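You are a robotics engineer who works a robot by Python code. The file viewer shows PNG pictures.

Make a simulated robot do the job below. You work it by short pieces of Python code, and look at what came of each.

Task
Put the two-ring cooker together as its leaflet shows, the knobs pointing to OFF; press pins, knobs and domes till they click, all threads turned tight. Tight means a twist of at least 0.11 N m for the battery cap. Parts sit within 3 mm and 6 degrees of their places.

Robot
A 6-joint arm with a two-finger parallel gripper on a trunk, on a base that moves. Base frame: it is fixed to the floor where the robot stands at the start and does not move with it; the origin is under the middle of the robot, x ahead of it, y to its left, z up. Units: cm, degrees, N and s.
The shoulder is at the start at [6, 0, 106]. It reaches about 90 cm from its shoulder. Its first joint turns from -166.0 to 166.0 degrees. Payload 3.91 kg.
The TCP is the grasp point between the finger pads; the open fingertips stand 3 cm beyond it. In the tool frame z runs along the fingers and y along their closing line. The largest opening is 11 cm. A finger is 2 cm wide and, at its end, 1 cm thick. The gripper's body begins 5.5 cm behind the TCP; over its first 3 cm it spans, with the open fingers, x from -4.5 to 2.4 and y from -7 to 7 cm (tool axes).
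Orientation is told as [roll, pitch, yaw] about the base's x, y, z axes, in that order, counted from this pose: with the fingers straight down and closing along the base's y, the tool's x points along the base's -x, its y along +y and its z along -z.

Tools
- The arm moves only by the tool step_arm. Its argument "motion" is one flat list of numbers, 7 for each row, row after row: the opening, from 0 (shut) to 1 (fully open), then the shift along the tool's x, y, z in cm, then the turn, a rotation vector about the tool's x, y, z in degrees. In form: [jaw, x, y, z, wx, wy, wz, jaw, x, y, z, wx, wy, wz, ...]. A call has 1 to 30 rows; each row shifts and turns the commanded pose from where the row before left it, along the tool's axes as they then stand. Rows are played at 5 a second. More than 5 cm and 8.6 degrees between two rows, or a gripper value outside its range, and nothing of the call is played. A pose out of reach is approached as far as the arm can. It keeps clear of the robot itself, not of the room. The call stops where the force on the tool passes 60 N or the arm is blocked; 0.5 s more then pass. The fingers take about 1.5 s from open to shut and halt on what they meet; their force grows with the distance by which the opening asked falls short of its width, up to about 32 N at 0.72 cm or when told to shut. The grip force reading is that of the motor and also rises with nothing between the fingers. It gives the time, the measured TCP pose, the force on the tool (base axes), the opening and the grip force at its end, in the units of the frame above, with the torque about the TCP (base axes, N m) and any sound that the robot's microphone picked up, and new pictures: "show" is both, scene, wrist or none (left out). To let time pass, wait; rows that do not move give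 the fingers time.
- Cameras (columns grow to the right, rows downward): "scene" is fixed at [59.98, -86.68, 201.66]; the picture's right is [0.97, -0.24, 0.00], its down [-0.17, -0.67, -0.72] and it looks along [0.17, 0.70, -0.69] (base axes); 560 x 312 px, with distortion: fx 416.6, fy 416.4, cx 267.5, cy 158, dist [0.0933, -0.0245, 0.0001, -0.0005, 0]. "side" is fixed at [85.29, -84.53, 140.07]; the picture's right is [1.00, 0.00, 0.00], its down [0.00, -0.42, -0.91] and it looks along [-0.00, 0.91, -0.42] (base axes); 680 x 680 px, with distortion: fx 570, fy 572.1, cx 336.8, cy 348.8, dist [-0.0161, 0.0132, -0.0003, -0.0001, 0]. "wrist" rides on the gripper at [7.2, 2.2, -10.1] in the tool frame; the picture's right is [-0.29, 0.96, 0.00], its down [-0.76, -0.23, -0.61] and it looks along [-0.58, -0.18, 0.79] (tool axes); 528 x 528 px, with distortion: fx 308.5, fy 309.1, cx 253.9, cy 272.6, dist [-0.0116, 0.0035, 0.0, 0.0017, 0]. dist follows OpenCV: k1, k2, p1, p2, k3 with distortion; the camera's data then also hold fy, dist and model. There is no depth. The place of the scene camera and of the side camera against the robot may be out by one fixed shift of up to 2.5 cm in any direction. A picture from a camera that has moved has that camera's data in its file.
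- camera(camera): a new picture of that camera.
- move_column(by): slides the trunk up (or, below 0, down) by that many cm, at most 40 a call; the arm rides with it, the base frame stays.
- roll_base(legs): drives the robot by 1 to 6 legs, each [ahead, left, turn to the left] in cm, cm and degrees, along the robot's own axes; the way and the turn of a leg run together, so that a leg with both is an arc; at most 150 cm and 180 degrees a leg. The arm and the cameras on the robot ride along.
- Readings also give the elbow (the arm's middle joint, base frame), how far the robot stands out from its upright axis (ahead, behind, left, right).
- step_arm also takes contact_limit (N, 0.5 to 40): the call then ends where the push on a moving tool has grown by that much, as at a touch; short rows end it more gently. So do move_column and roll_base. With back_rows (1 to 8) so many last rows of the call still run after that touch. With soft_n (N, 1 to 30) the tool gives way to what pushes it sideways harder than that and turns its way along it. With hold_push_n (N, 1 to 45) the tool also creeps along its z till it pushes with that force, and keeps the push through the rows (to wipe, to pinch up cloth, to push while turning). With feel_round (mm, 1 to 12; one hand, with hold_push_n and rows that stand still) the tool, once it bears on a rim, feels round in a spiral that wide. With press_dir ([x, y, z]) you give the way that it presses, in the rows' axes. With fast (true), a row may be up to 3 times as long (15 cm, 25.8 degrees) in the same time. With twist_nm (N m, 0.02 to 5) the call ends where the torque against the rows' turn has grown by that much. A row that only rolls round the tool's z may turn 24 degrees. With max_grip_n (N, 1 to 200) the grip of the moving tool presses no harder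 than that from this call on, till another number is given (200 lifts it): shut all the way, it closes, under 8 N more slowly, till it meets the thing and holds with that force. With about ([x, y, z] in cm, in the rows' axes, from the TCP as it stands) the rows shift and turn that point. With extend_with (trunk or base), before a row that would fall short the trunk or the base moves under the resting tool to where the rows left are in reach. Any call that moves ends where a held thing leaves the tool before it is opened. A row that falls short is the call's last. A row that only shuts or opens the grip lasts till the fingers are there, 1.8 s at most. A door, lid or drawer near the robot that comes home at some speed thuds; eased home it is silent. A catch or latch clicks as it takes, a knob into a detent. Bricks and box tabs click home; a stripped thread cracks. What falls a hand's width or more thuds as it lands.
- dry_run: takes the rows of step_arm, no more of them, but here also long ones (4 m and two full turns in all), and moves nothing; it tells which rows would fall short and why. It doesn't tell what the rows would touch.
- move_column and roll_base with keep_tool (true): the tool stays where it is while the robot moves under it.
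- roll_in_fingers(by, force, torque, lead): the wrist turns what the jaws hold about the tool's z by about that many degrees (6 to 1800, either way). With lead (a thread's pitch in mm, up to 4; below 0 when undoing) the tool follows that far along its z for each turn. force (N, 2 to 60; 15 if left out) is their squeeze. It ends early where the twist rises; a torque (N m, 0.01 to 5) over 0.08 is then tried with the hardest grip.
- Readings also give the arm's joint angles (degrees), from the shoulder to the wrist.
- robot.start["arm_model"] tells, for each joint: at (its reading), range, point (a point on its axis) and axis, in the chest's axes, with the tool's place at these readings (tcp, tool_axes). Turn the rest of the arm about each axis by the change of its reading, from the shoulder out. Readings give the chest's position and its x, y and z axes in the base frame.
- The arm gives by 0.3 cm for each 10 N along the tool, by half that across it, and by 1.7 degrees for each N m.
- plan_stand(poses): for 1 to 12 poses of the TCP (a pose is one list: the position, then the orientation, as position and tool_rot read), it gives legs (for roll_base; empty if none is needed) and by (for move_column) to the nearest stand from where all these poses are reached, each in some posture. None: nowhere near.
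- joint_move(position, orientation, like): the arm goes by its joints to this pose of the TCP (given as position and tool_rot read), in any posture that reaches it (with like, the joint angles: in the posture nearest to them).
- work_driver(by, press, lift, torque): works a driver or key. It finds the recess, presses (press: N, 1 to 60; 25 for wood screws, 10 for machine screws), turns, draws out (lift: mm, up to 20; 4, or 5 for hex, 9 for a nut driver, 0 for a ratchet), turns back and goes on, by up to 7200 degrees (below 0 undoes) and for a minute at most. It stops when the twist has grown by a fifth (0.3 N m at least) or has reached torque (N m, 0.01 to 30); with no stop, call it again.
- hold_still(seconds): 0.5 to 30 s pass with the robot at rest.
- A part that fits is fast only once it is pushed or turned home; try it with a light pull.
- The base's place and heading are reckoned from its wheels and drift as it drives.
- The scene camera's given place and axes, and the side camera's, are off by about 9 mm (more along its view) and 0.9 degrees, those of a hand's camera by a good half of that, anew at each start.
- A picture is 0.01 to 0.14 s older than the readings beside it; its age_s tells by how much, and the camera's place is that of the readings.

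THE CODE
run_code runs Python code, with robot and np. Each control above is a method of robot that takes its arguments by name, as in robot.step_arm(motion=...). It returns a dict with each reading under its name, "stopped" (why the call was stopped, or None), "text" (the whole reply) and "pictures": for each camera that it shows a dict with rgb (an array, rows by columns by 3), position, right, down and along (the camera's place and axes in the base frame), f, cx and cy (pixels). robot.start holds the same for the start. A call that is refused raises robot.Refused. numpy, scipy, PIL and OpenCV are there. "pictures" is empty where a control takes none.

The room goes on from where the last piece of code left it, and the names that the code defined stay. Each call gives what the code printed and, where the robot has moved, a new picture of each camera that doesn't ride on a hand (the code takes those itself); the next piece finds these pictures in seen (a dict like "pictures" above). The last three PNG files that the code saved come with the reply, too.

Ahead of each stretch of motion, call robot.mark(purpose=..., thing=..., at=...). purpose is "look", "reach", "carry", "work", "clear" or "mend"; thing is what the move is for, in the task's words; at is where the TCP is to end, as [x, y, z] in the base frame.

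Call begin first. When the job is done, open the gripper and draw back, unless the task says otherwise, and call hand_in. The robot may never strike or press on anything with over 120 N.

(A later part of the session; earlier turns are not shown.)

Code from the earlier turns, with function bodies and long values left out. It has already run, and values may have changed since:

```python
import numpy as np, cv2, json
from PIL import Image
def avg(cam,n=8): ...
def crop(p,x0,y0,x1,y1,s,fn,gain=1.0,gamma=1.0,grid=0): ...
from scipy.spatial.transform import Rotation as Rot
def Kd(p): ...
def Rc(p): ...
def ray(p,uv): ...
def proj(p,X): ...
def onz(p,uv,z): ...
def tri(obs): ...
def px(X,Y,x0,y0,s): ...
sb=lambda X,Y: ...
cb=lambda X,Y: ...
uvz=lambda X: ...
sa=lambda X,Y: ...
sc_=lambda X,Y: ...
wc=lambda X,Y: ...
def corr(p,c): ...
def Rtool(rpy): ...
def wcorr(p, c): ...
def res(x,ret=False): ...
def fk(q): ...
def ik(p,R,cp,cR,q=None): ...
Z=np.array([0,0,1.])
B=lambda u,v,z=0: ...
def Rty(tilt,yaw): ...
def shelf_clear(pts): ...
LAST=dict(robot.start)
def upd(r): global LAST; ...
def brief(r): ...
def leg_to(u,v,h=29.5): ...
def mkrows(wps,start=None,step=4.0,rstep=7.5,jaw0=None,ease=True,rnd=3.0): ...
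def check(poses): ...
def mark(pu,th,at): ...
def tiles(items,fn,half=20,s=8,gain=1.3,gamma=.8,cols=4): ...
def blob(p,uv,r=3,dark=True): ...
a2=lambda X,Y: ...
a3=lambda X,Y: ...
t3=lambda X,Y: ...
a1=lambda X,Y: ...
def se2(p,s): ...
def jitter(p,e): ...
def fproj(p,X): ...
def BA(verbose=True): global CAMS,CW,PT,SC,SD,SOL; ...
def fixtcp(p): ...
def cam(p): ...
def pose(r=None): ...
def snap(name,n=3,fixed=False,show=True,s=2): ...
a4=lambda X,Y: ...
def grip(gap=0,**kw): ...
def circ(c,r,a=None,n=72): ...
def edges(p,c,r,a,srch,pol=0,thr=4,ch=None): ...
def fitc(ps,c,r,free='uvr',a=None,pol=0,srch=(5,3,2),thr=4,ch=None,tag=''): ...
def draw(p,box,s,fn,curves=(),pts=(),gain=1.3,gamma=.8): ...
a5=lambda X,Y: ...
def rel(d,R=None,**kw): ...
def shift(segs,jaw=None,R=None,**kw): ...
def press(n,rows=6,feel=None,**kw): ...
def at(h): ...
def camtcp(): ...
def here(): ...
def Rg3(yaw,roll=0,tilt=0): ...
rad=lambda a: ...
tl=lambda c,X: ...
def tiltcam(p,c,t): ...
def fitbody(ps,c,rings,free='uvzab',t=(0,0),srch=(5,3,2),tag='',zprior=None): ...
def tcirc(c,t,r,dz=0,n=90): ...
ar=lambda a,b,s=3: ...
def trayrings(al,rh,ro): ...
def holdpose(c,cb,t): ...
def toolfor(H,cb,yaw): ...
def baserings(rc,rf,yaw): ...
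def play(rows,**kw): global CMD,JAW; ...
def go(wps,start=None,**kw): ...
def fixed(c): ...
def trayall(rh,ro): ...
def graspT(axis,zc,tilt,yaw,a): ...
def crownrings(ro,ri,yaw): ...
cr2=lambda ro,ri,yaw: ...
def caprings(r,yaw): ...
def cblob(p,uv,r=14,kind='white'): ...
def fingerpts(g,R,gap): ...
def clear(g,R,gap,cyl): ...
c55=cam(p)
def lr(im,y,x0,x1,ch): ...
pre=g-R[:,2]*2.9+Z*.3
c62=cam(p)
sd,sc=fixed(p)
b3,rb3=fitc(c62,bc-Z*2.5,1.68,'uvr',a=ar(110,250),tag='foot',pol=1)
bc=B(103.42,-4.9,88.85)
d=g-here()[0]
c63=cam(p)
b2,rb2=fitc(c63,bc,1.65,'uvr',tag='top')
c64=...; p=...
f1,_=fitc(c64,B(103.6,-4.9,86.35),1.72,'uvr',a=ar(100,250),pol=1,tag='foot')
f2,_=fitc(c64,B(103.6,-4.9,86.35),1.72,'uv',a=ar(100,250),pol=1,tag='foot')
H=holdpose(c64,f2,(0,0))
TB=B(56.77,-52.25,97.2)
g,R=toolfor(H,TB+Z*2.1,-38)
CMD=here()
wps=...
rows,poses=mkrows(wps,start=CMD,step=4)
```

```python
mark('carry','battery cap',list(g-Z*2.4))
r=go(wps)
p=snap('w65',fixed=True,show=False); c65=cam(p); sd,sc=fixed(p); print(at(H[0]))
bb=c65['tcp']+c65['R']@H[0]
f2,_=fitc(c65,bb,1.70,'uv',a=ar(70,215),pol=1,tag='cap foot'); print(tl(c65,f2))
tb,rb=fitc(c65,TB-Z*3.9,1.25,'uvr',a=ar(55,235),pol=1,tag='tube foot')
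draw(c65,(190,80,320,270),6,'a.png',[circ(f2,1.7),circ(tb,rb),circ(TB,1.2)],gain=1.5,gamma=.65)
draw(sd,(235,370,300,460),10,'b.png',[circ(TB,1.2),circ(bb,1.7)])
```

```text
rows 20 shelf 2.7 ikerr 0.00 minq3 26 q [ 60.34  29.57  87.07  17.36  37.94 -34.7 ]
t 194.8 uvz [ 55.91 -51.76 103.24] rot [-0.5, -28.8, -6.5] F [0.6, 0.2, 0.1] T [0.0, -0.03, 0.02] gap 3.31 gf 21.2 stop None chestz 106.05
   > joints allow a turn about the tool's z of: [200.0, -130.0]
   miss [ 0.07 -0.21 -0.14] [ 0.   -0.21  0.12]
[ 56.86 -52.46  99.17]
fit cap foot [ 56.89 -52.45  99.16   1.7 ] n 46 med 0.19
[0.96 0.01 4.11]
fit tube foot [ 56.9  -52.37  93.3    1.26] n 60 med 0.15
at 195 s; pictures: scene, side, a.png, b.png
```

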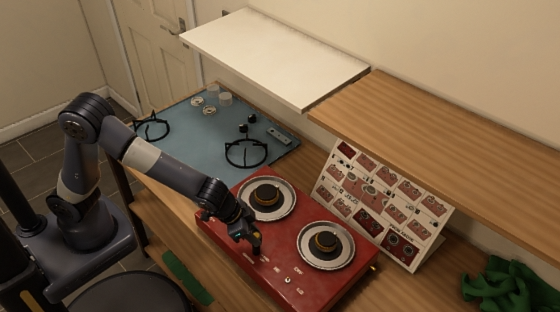

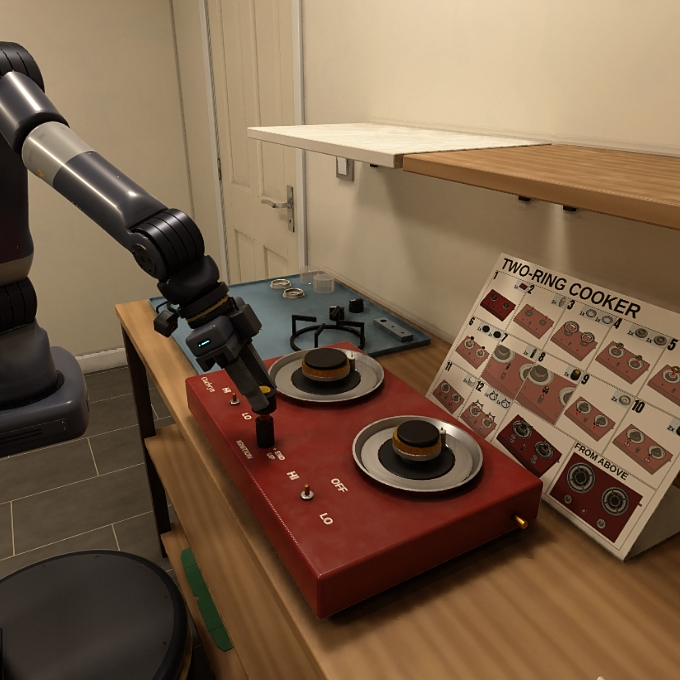

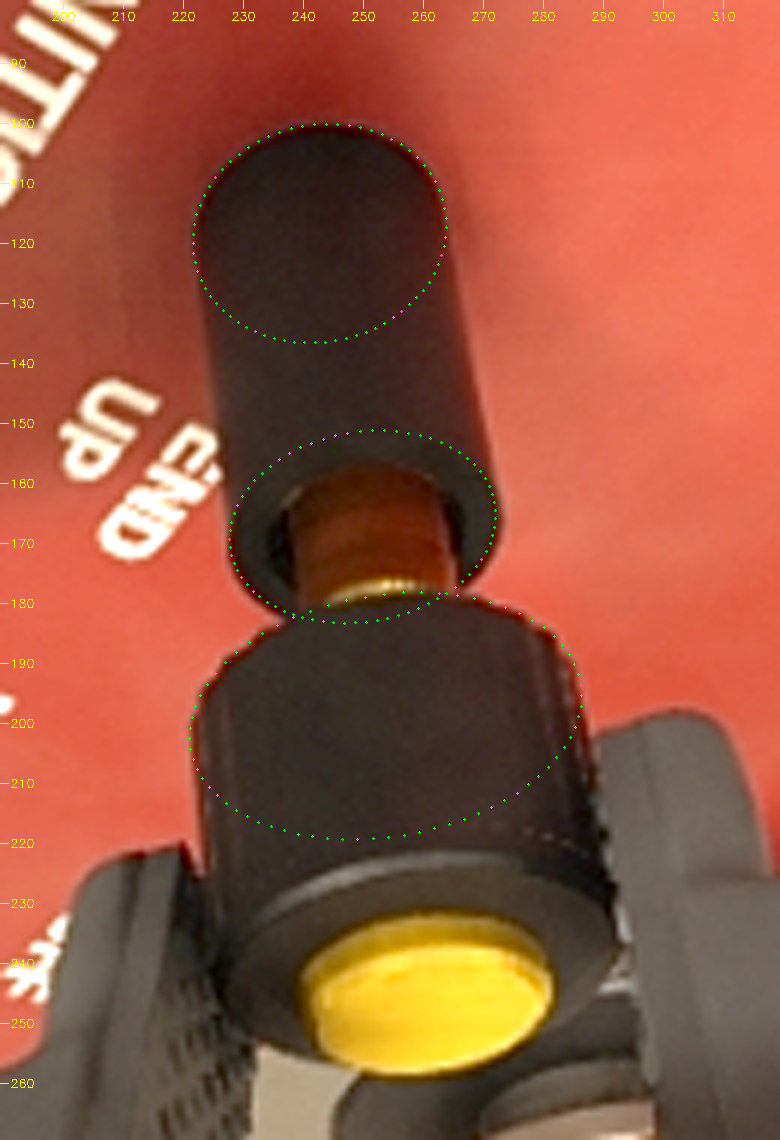

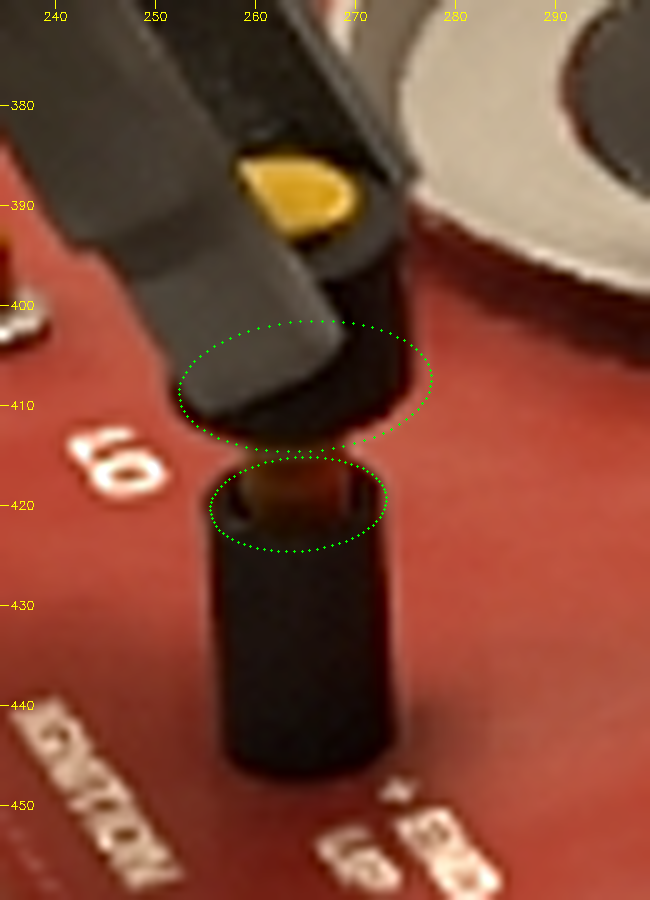

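```python
r=shift([(B(0,.07,-1.5),3),(B(0,0,-1.8),8)],contact_limit=4)
print(at(H[0]))
p=snap('w66',fixed=True,show=False); c66=cam(p); sd,sc=fixed(p)
bb=c66['tcp']+c66['R']@H[0]
draw(c66,(190,110,320,270),6,'a.png',[circ(bb,1.7)],gain=1.5,gamma=.65)
draw(sd,(235,380,300,460),10,'b.png',[circ(bb,1.7)])
```

```text
t 196.7 uvz [ 55.94 -51.65 101.1 ] rot [-0.5, -28.8, -6.4] F [2.6, 1.7, 2.4] T [-0.04, -0.04, 0.04] gap 3.31 gf 18.4 stop stopped in row 7: the force on the tool changed by as much as was asked; the commanded pose now lies on the row's line, as far along as the tool got chestz 106.05
   > joints allow a turn about the tool's z of: [210.0, -130.0]
   > stopped in row 7: the force on the tool changed by as much as was asked; the commanded pose now lies on the row's line, as far along as the tool got
[ 56.85 -52.38  97.06]
at 197 s; pictures: scene, side, a.png, b.png
```

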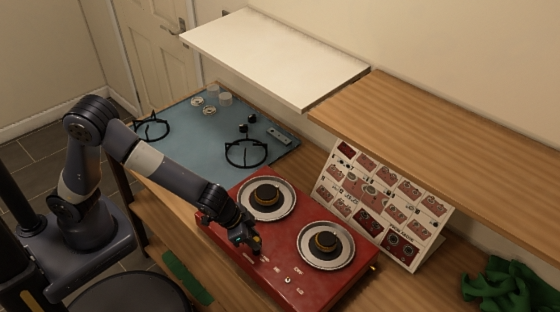

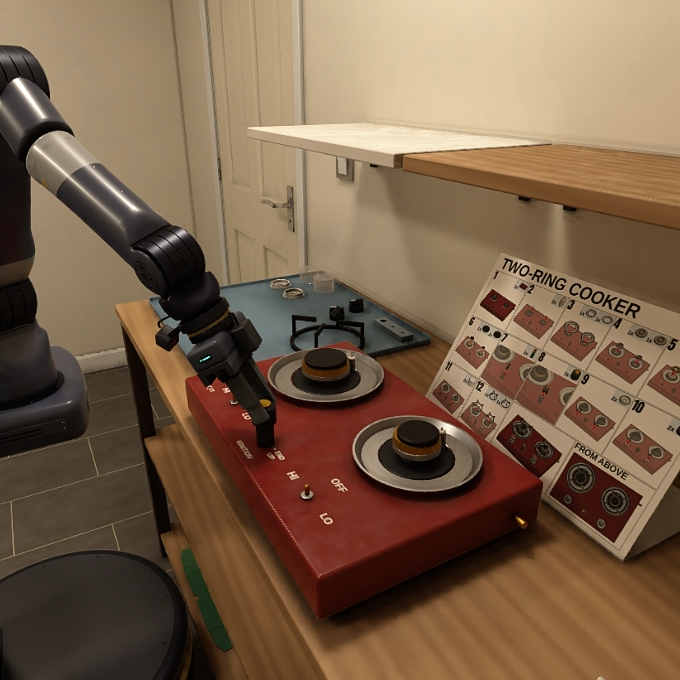

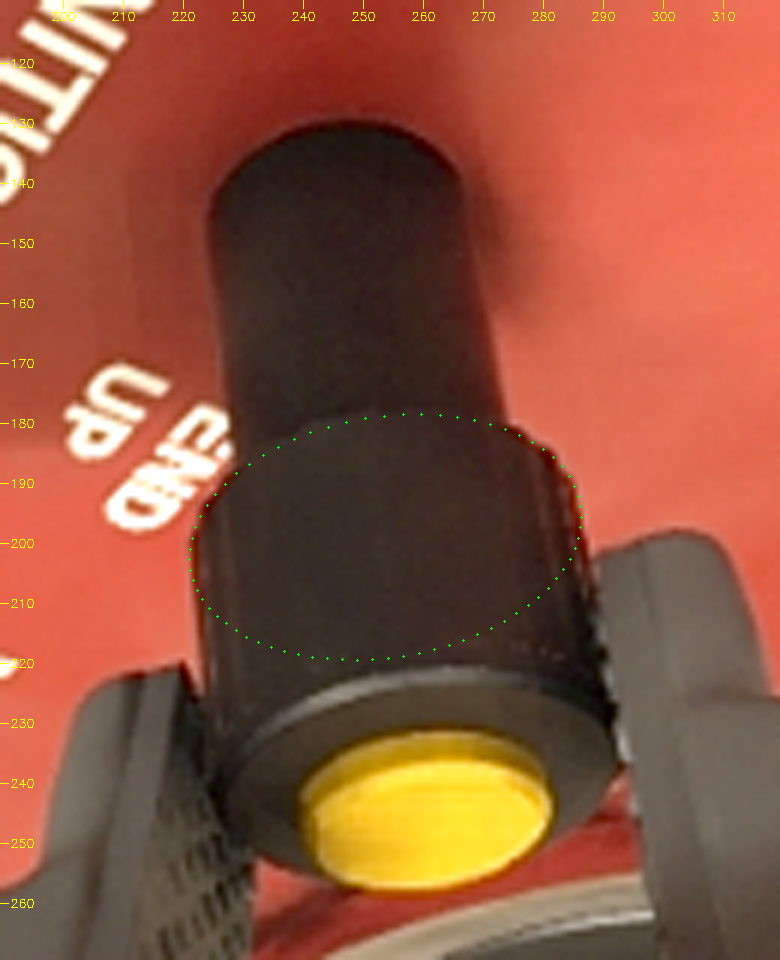

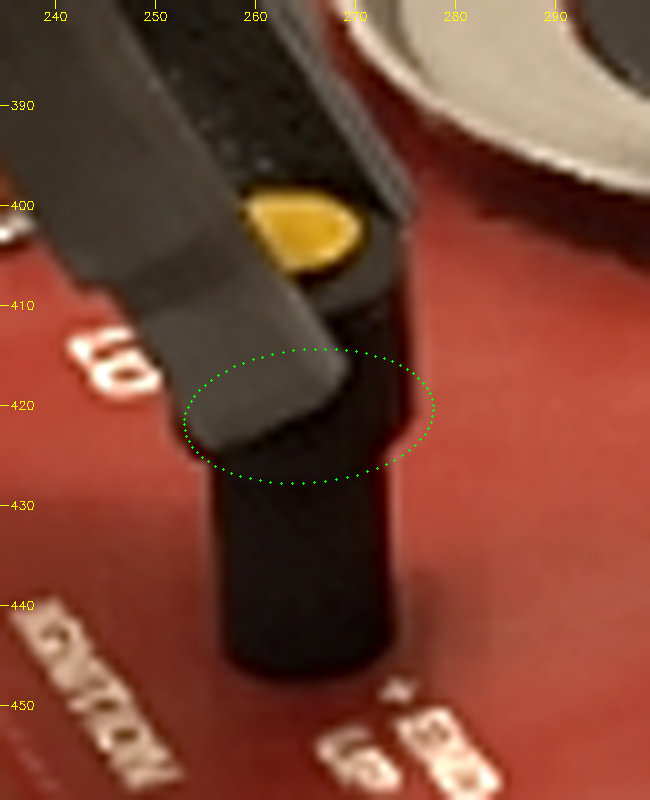

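```python
r=shift([(B(.1,.01,0),1),(B(0,0,-.9),6)],contact_limit=5)
print(at(H[0]))
p=snap('w67',fixed=True,show=False); c67=cam(p); sd,sc=fixed(p)
bb=c67['tcp']+c67['R']@H[0]
draw(c67,(190,110,320,270),6,'a.png',[circ(bb,1.7)],gain=1.5,gamma=.65)
draw(sd,(235,380,300,460),10,'b.png',[circ(bb,1.7)])
```

```text
t 198.1 uvz [ 55.95 -51.66 101.1 ] rot [-0.5, -28.6, -6.4] F [-0.2, 0.7, 1.6] T [-0.05, 0.01, 0.03] gap 3.31 gf 18.5 stop stopped in row 4: the force on the tool changed by as much as was asked; the commanded pose now lies on the row's line, as far along as the tool got chestz 106.05
   > joints allow a turn about the tool's z of: [210.0, -130.0]
   > stopped in row 4: the force on the tool changed by as much as was asked; the commanded pose now lies on the row's line, as far along as the tool got
[ 56.85 -52.38  97.06]
at 198 s; pictures: scene, side, a.png, b.png
```

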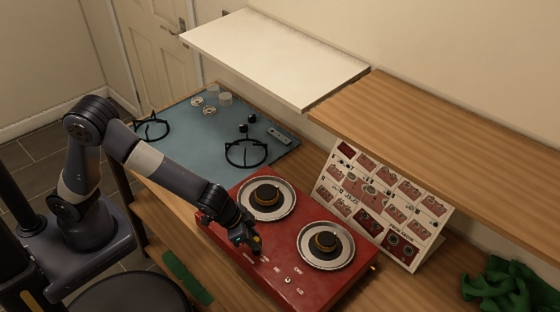

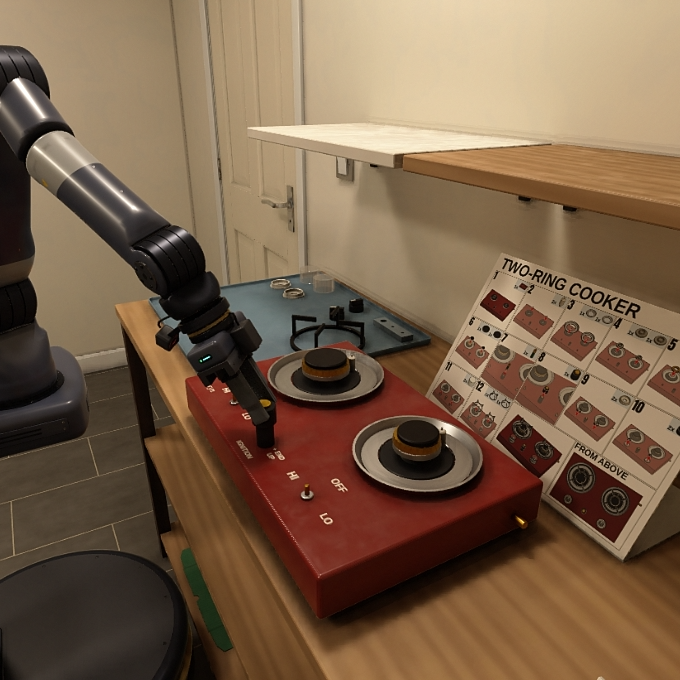

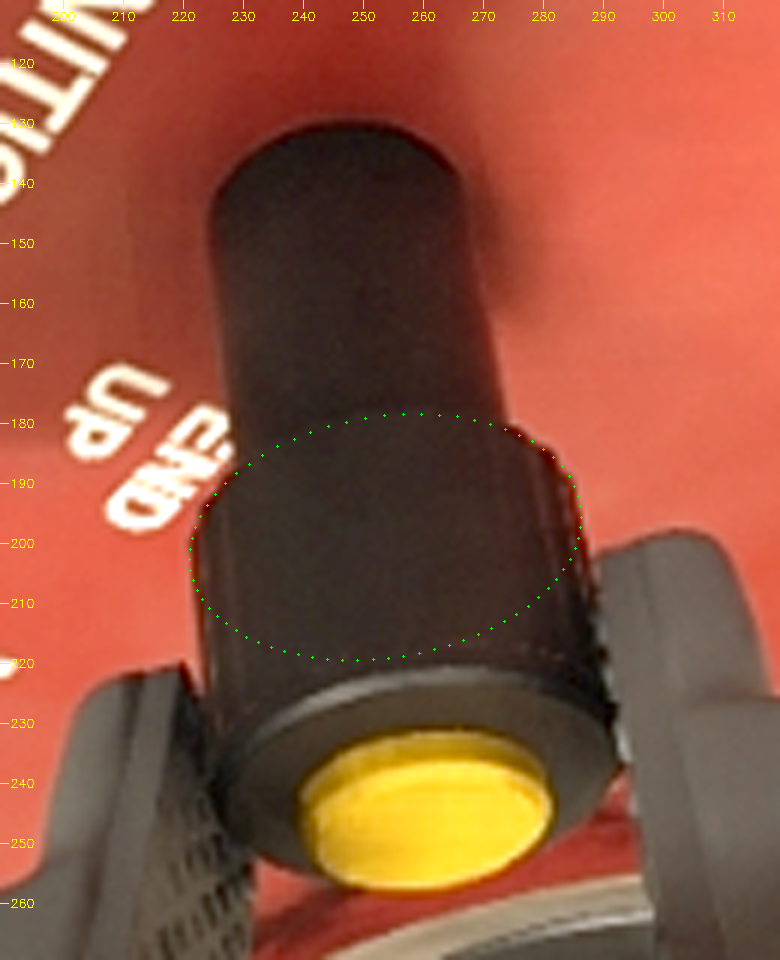

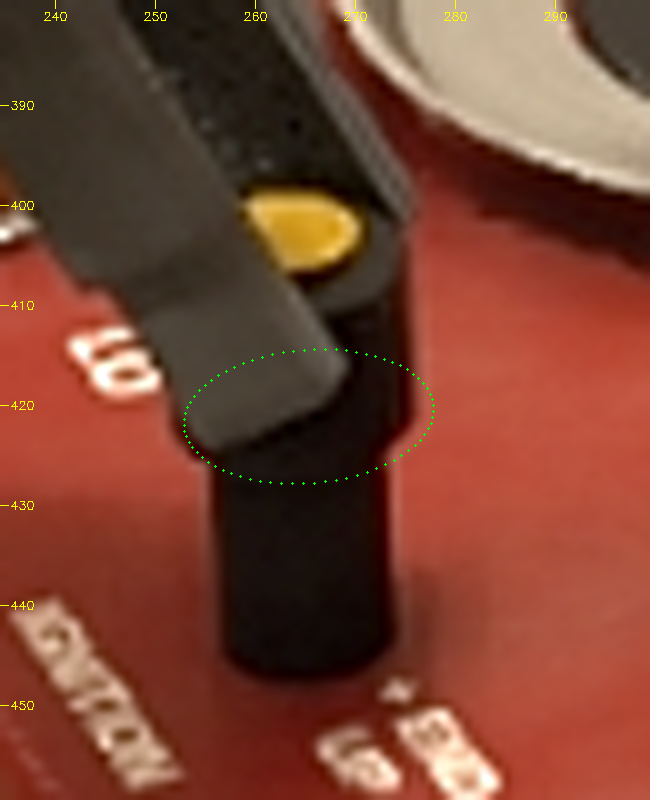

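```python
mark('reach','battery cap',list(B(56.8,-52.3,100.4)))
r=grip(5.2)
p=snap('w68',fixed=True,show=False); c68=cam(p); sd,sc=fixed(p)
CMD=here(); CC=CMD[0]+CMD[1]@H[0]; print(uvz(CC))
draw(c68,(190,110,320,270),6,'a.png',[circ(CC,1.7)],gain=1.5,gamma=.65)
draw(sd,(235,380,300,460),10,'b.png',[circ(CC,1.7)])
```

```text
t 198.6 uvz [ 55.97 -51.7  101.05] rot [-0.5, -28.5, -6.4] F [0.1, -0.7, 0.4] T [-0.01, -0.01, 0.01] gap 5.21 gf 0.0 stop None chestz 106.05
   > mean force: [-0.32, -0.02, 0.45]
   > joints allow a turn about the tool's z of: [210.0, -130.0]
[ 56.87 -52.41  96.93]
at 199 s; pictures: scene, side, a.png, b.png
```

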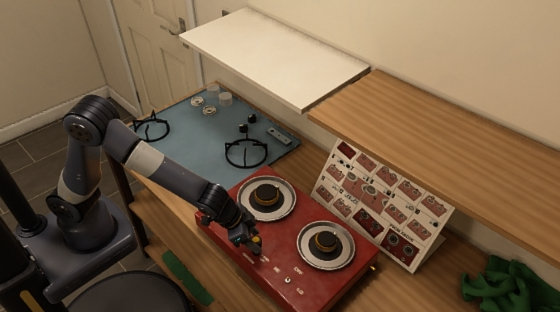

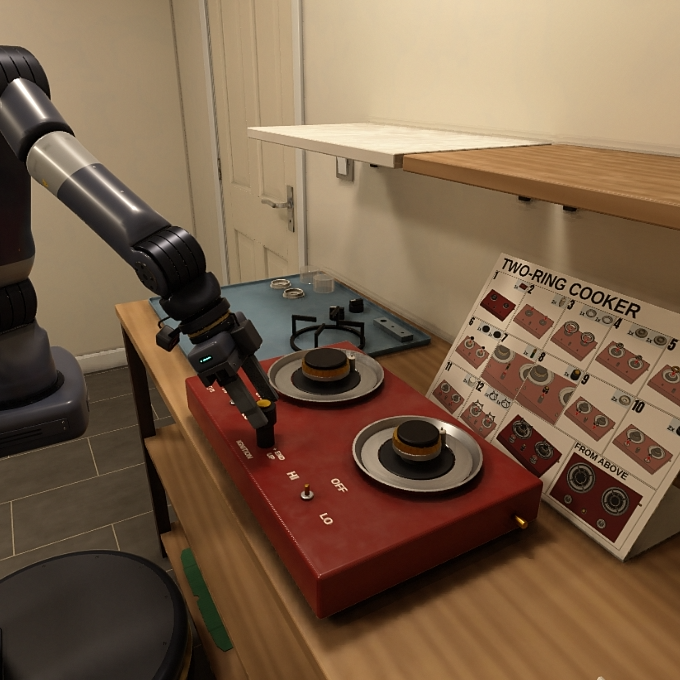

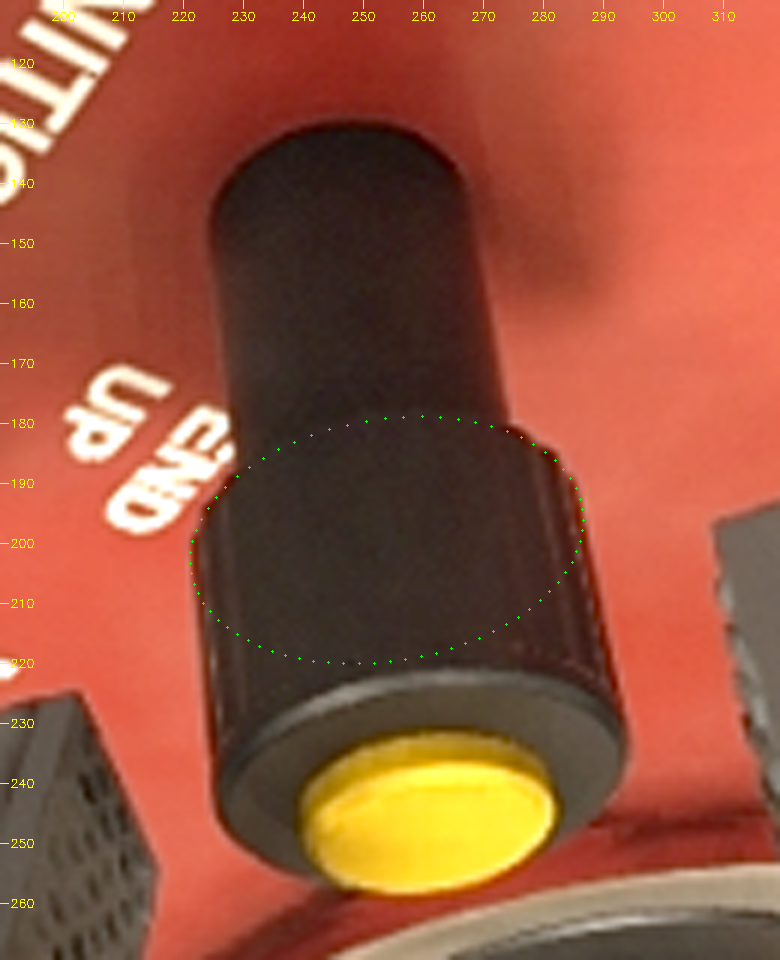

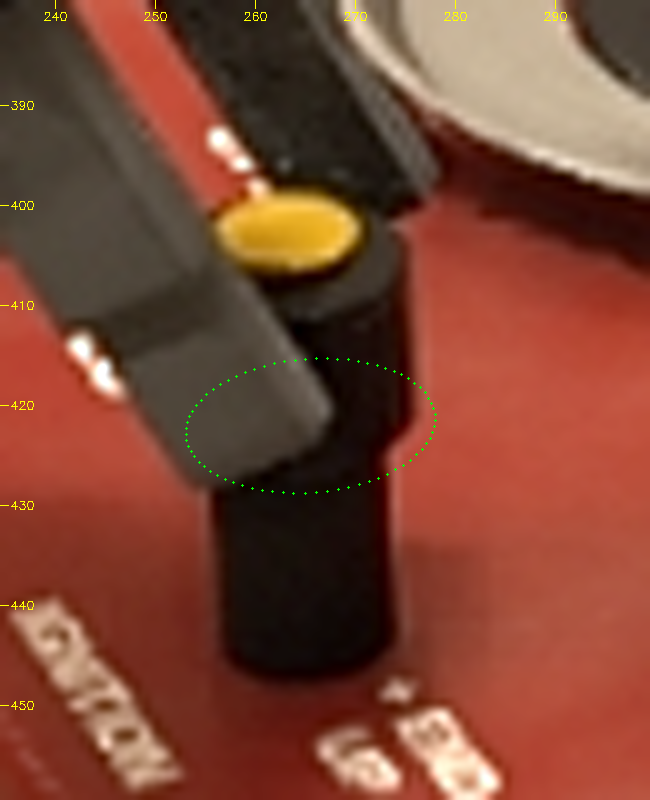

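```python
CC=B(56.82,-52.32,97.06)
g0,R0_=CMD
wps=[]
for k in(1,2,3):
    t=k/3; wps.append((CC*[1,1,0]-rad(-36+36*t)*1.1*(1-t)+Z*(101.05+(100.45-101.05)*t),Rg3(-36+36*t,0,28.5*(1-t)),5.2))
r=go(wps,rnd=0.1,rstep=8.2)
p=snap('w69',show=False); c69=cam(p)
print(LAST['joint angles'])
def capfit(c_,z=99.56):
    az=np.degrees(np.arctan2(*uvz(c_['position']-CC)[1::-1]))
    b,rb_=fitc(c_,CC*[1,1,0]+Z*(z+.4),1.03,'uv',a=ar(az+100,az+260),ch=[1,1,-2],tag='button far')
    t,rt=fitc(c_,CC*[1,1,0]+Z*93.3,1.25,'uv',a=ar(az-80,az+80),pol=1,tag='tube foot')
    f,rf=fitc(c_,CC*[1,1,0]+Z*(z-2.5),1.7,'uv',a=np.r_[ar(az-85,az-45),ar(az+45,az+85)],pol=1,tag='cap foot')
    print(tl(c_,b),tl(c_,t),tl(c_,f)); return [circ(b,rb_),circ(t,rt),circ(f,rf)]
draw(c69,(190,150,330,310),5,'a.png',capfit(c69),gain=1.5,gamma=.65)
```

```text
rows 7 shelf 19.3 ikerr 0.00 minq3 64 q [ 55.67  44.34  63.61  -0.03  72.01 -54.91]
t 200.6 uvz [ 56.87 -52.41 100.64] rot [0.2, -0.1, 29.4] F [-0.4, -0.6, 0.4] T [-0.02, 0.0, -0.02] gap 5.21 gf 0.0 stop None chestz 106.05
   > joints allow a turn about the tool's z of: [220.0, -110.0]
   miss [ 0.06 -0.07  0.09] [ 0.16 -0.03 -0.11]
[55.9, 44.4, 0.0, 63.2, 0.2, 72.4, -55.0]
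fit button far [ 56.5  -52.14  99.96   1.03] n 54 med 0.4
fit tube foot [ 56.77 -52.25  93.3    1.25] n 44 med 0.14
fit cap foot [ 56.76 -52.24  97.06   1.7 ] n 25 med 0.36
[0.38 0.24 0.47] [0.13 0.12 7.13] [0.13 0.13 3.37]
at 201 s; pictures: scene, side, a.png
```

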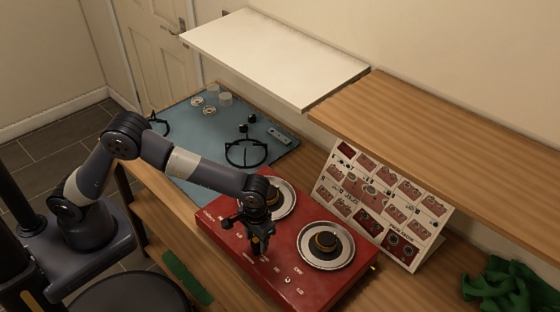

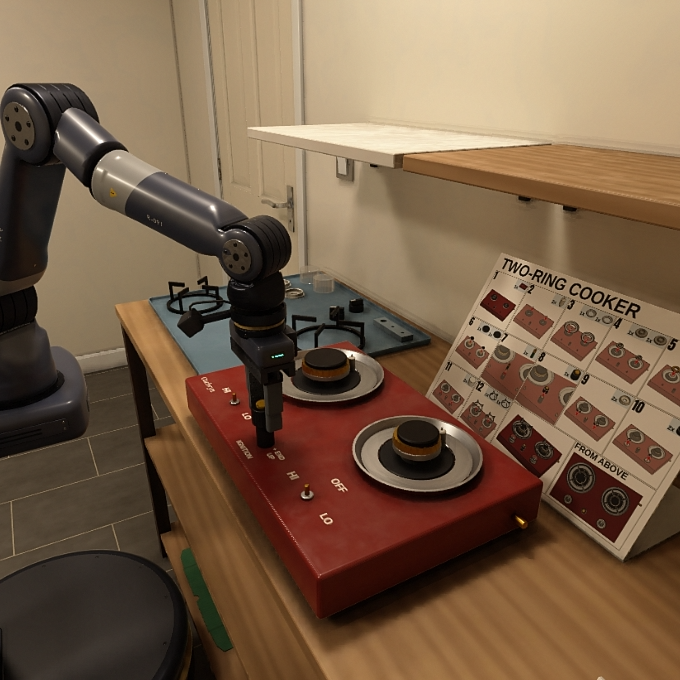

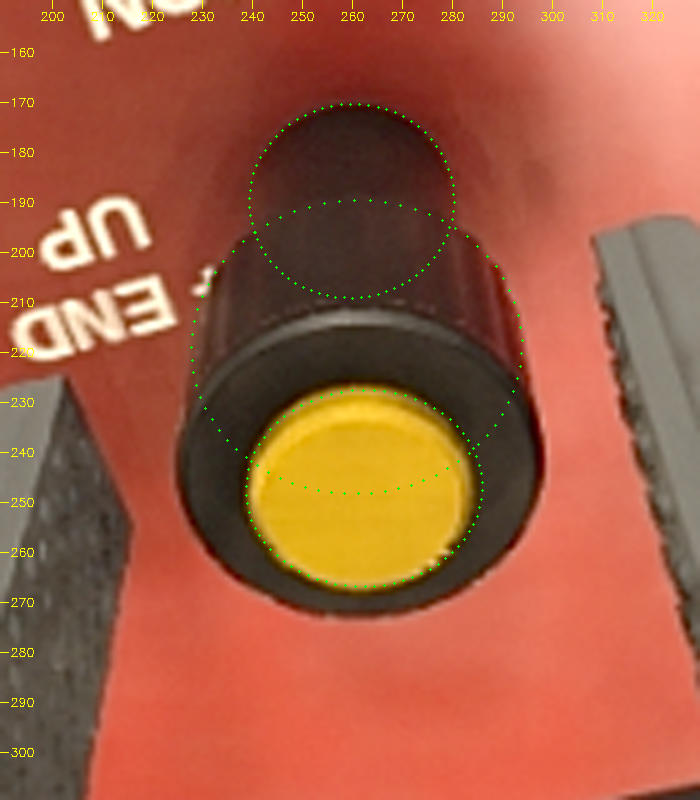

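```python
j=4.6/11
rows=[[5.2/11,.13,.13,0.05,0,0,-8]]+[[j,0,0,0,0,0,-24]]*4
r=play(rows)
p=snap('w70',show=False); c70=cam(p); print(LAST['joint angles'])
draw(c70,(190,150,330,310),5,'a.png',capfit(c70),gain=1.5,gamma=.65)
```

```text
t 202.1 uvz [ 56.67 -52.31 100.45] rot [-0.1, -0.4, 133.8] F [0.3, 0.3, 0.2] T [-0.02, -0.01, -0.01] gap 4.59 gf 0.0 stop None chestz 106.05
   > joints allow a turn about the tool's z of: [330.0, -10.0]
[55.9, 44.1, 0.0, 63.7, 0.1, 72.3, -159.4]
fit button far [ 56.83 -52.42  99.96   1.03] n 54 med 0.41
fit tube foot [ 56.88 -52.15  93.3    1.25] n 31 med 0.08
fit cap foot [ 56.87 -52.13  97.06   1.7 ] n 27 med 0.28
[0.27 0.08 0.46] [ 0.05 -0.03  7.12] [ 0.01 -0.03  3.36]
at 202 s; pictures: scene, side, a.png
```

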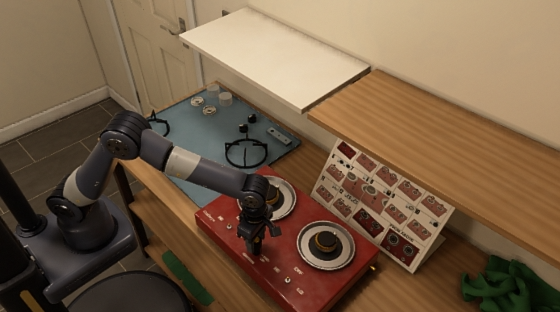

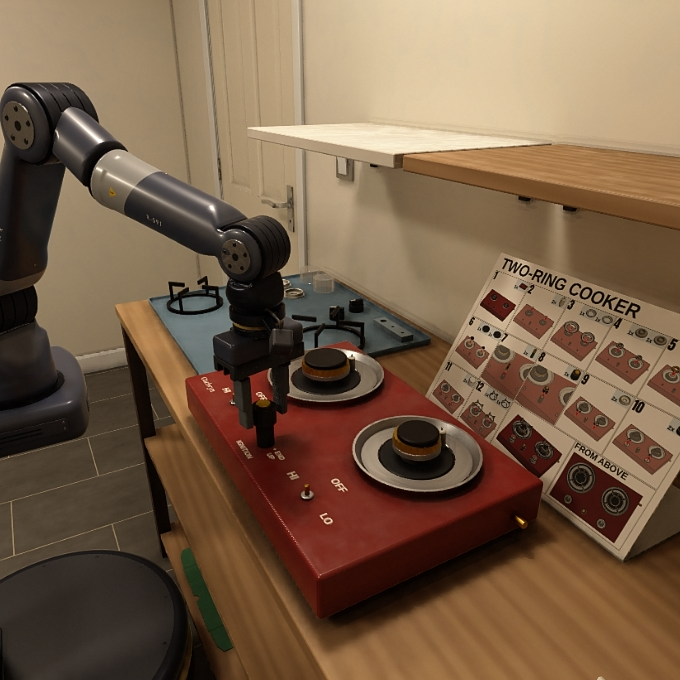

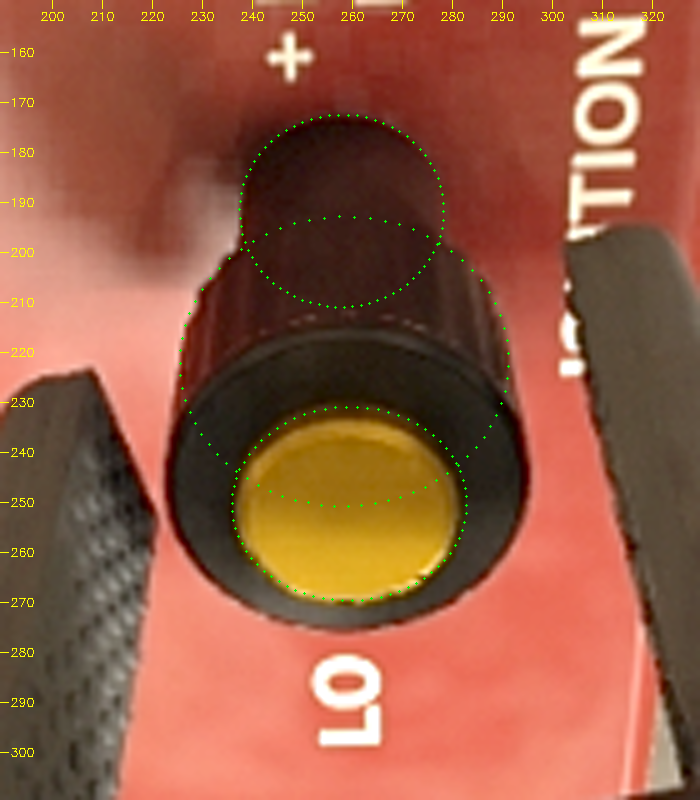

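```python
mark('work','battery cap',list(here()[0]-Z*.4))
r=grip(0,max_grip_n=11)
r=play([[0,0,0,0,0,0,12]]+[[0,0,0,0,0,0,22]]*14,hold_push_n=3,twist_nm=.09)
print(r['text'][:900])
p=snap('w71',show=False,fixed=True); c71=cam(p); sd,sc=fixed(p); print(LAST['joint angles'])
draw(c71,(190,150,330,310),5,'a.png',[],gain=1.5,gamma=.65)
draw(sd,(235,380,300,460),10,'b.png',[])
```

```text
t 203.3 uvz [ 56.69 -52.27 100.44] rot [0.0, -0.2, 133.5] F [-2.4, 1.1, 0.2] T [-0.02, -0.03, -0.03] gap 3.35 gf 9.2 stop None chestz 106.05
   > mean force: [-0.27, 0.12, -0.19]
   > joints allow a turn about the tool's z of: [330.0, -10.0]
t 207.1 uvz [ 56.71 -52.32 100.31] rot [0.0, 0.1, 173.2] F [0.6, -2.6, 2.2] T [-0.07, -0.05, 0.03] gap 3.35 gf 9.4 stop None chestz 106.05
   > joints allow a turn about the tool's z of: [10.0, -330.0]
time: 207.1
position: [75.12, -17.61, 100.31]
tool_rot: [0.0, 0.1, 173.2]
wrist_force: [0.6, -2.6, 2.2]
wrist_torque: [-0.07, -0.05, 0.03]
finger_gap: 3.35
grip_force: 9.4
joint angles: [55.8, 44.1, 0.0, 64.2, 0.0, 71.5, 161.2]
elbow: [47.08, -4.1, 134.19]
joints allow a turn about the tool's z of: [10.0, -330.0]
trunk travel left (down, up): [-50.0, 9.0]
robot x, y, heading: [20.91, 2.92, 30.1]
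stands out: [43.1, 29.6, 29.6, 53.5]
chest position: [20.98, 2.8, 106.05]
chest axes: [[0.8639, 0.5037, -0.0003], [-0.5037, 0.8639, 0.0008], [0.0007, -0.0005, 1.0]]
[55.8, 44.1, 0.0, 64.2, 0.0, 71.5, 161.2]
at 207 s; pictures: scene, side, a.png, b.png
```

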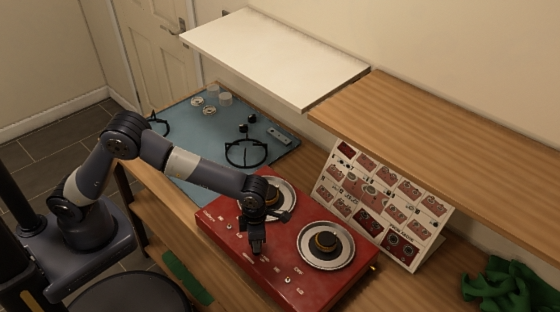

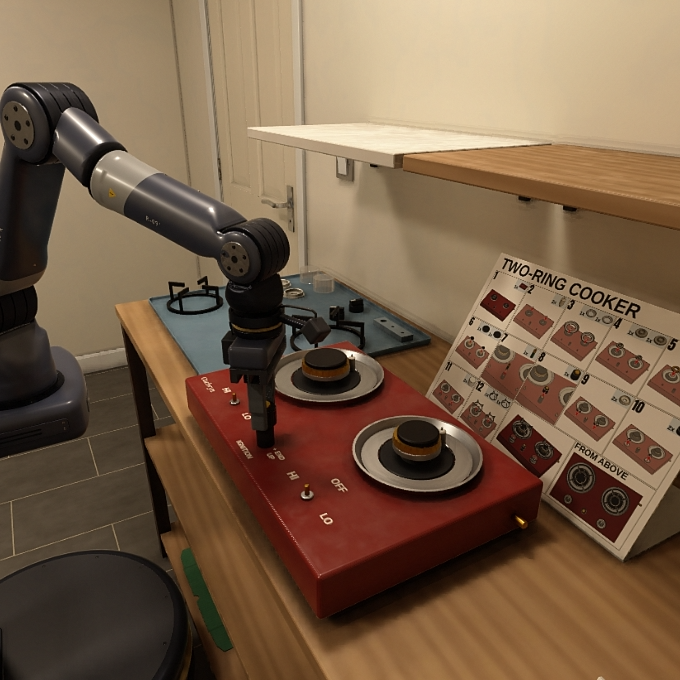

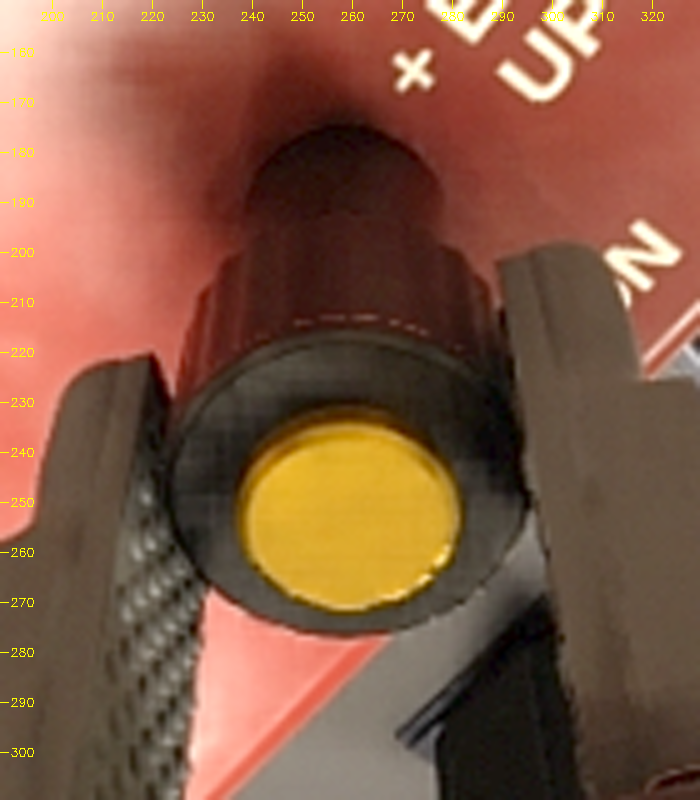

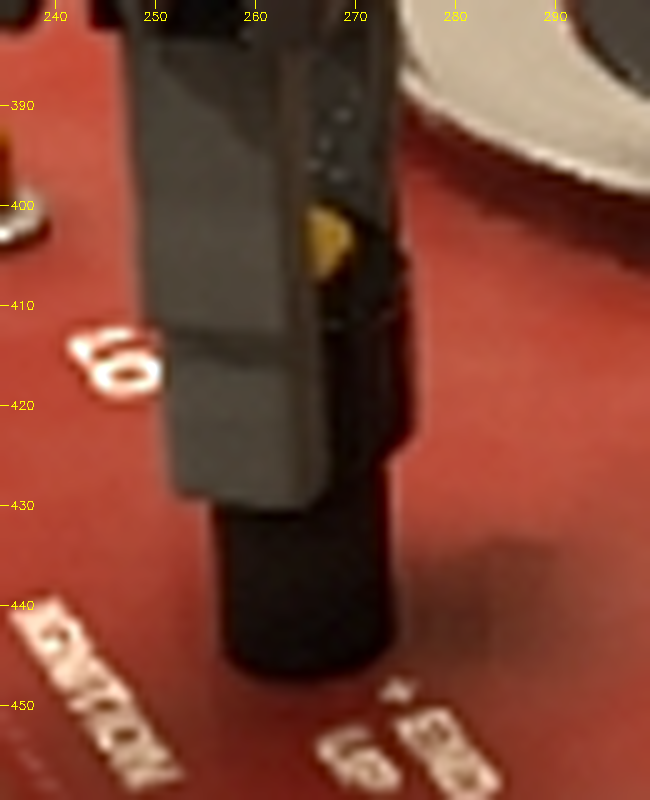

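```python
def stroke(n=14,tw=.09):
    j=4.4/11
    play([[j,0,0,0,0,0,0]]+[[j,0,0,0,0,0,-23]]*n+[[0,0,0,0,0,0,0]],max_grip_n=11)
    return play([[0,0,0,0,0,0,14]]+[[0,0,0,0,0,0,22]]*n,hold_push_n=3,twist_nm=tw)
r=stroke()
p=snap('w72',show=False,fixed=True); c72=cam(p); sd,sc=fixed(p); print(LAST['joint angles'])
draw(c72,(190,150,330,310),5,'a.png',[],gain=1.5,gamma=.65)
draw(sd,(235,380,300,460),10,'b.png',[])
```

```text
t 212.5 uvz [ 56.69 -52.07 100.13] rot [-0.1, 0.1, 135.3] F [0.8, 0.8, 0.1] T [-0.02, 0.0, 0.0] gap 3.32 gf 9.2 stop None chestz 106.05
   > joints allow a turn about the tool's z of: [330.0, -10.0]
t 216.3 uvz [ 56.6  -52.36  99.97] rot [0.0, 0.1, 173.2] F [4.0, -0.5, 1.1] T [-0.02, -0.06, -0.02] gap 3.33 gf 9.7 stop None chestz 105.99
   > joints allow a turn about the tool's z of: [10.0, -330.0]
[55.9, 44.3, 0.0, 64.5, 0.1, 71.1, 161.2]
at 216 s; pictures: scene, side, a.png, b.png
```

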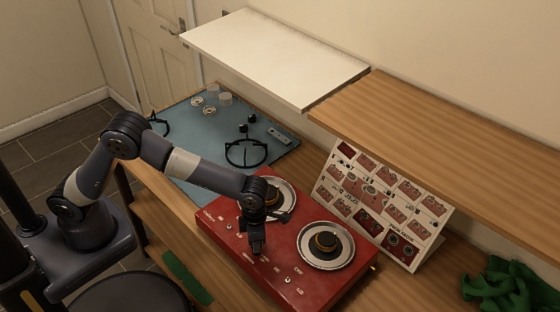

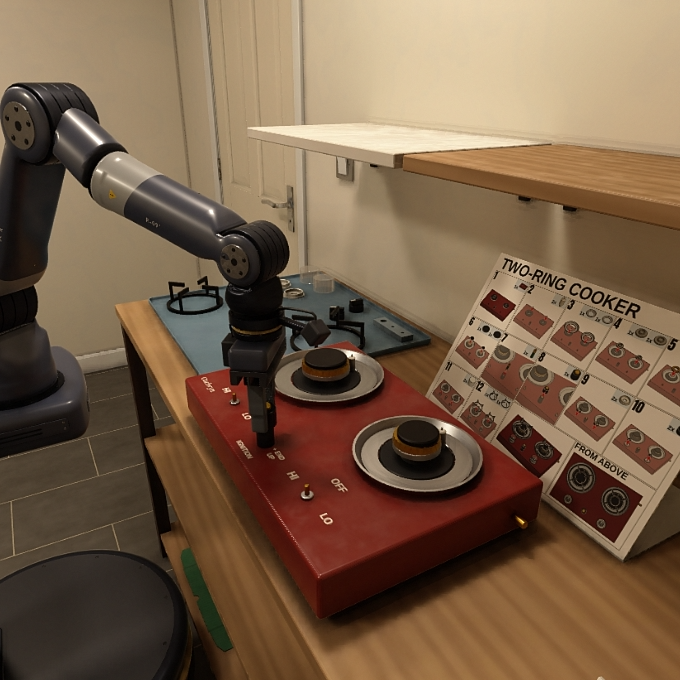

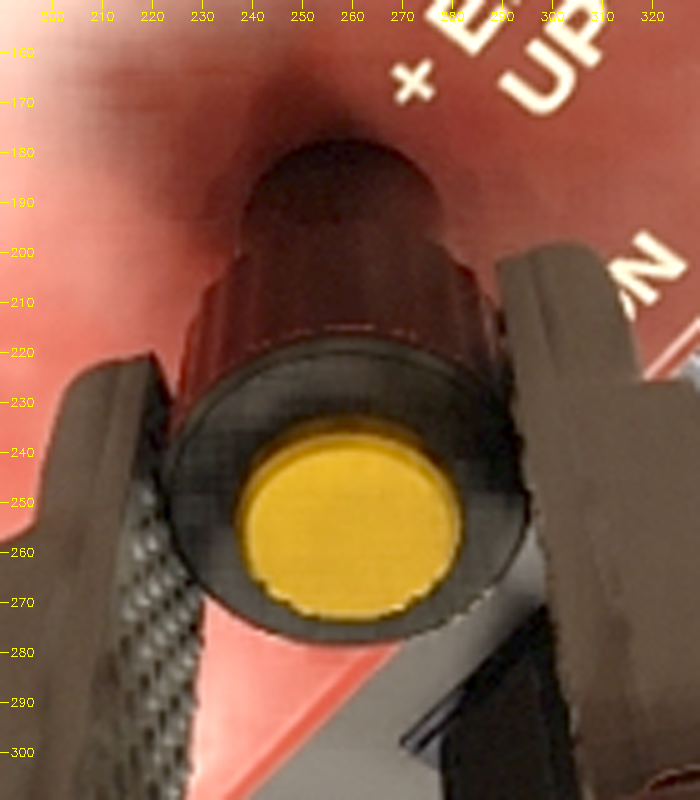

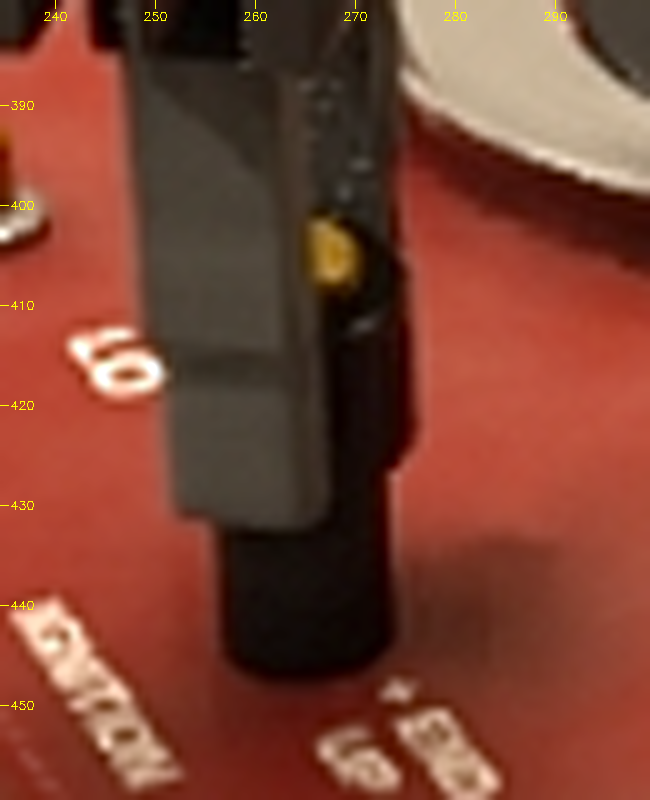

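```python
r=stroke()
if not r.get('stopped'): r=stroke()
p=snap('w73',show=False,fixed=True); c73=cam(p); sd,sc=fixed(p); print(LAST['joint angles'])
draw(c73,(190,150,330,310),5,'a.png',[],gain=1.5,gamma=.65)
draw(sd,(235,380,300,460),10,'b.png',[])
```

```text
t 221.1 uvz [ 56.75 -52.27  99.82] rot [-0.3, -0.3, 135.6] F [0.0, -0.1, 1.1] T [0.06, -0.05, -0.03] gap 3.36 gf 8.7 stop None chestz 106.0
   > joints allow a turn about the tool's z of: [330.0, -10.0]
t 224.8 uvz [ 56.66 -52.16  99.68] rot [-0.1, -0.1, 173.2] F [0.8, -1.9, 1.9] T [-0.11, -0.09, 0.01] gap 3.35 gf 9.5 stop None chestz 105.99
   > joints allow a turn about the tool's z of: [10.0, -330.0]
t 229.8 uvz [ 56.63 -52.21  99.5 ] rot [-0.2, -0.3, 135.5] F [-2.5, 1.6, 0.4] T [0.0, 0.04, -0.02] gap 3.36 gf 9.8 stop None chestz 105.99
   > joints allow a turn about the tool's z of: [330.0, -10.0]
t 231.7 uvz [ 56.75 -52.23  99.47] rot [0.1, -0.1, 28.0] F [0.3, -0.1, -0.4] T [0.0, 0.03, -0.09] gap 3.36 gf 8.9 stop stopped in row 7: the torque grew by the amount asked; the commanded pose is now the measured one chestz 105.99
   > joints allow a turn about the tool's z of: [220.0, -110.0]
   > stopped in row 7: the torque grew by the amount asked; the commanded pose is now the measured one
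[55.8, 44.9, 0.0, 64.4, 0.1, 70.7, -53.6]
at 232 s; pictures: scene, side, a.png, b.png
```

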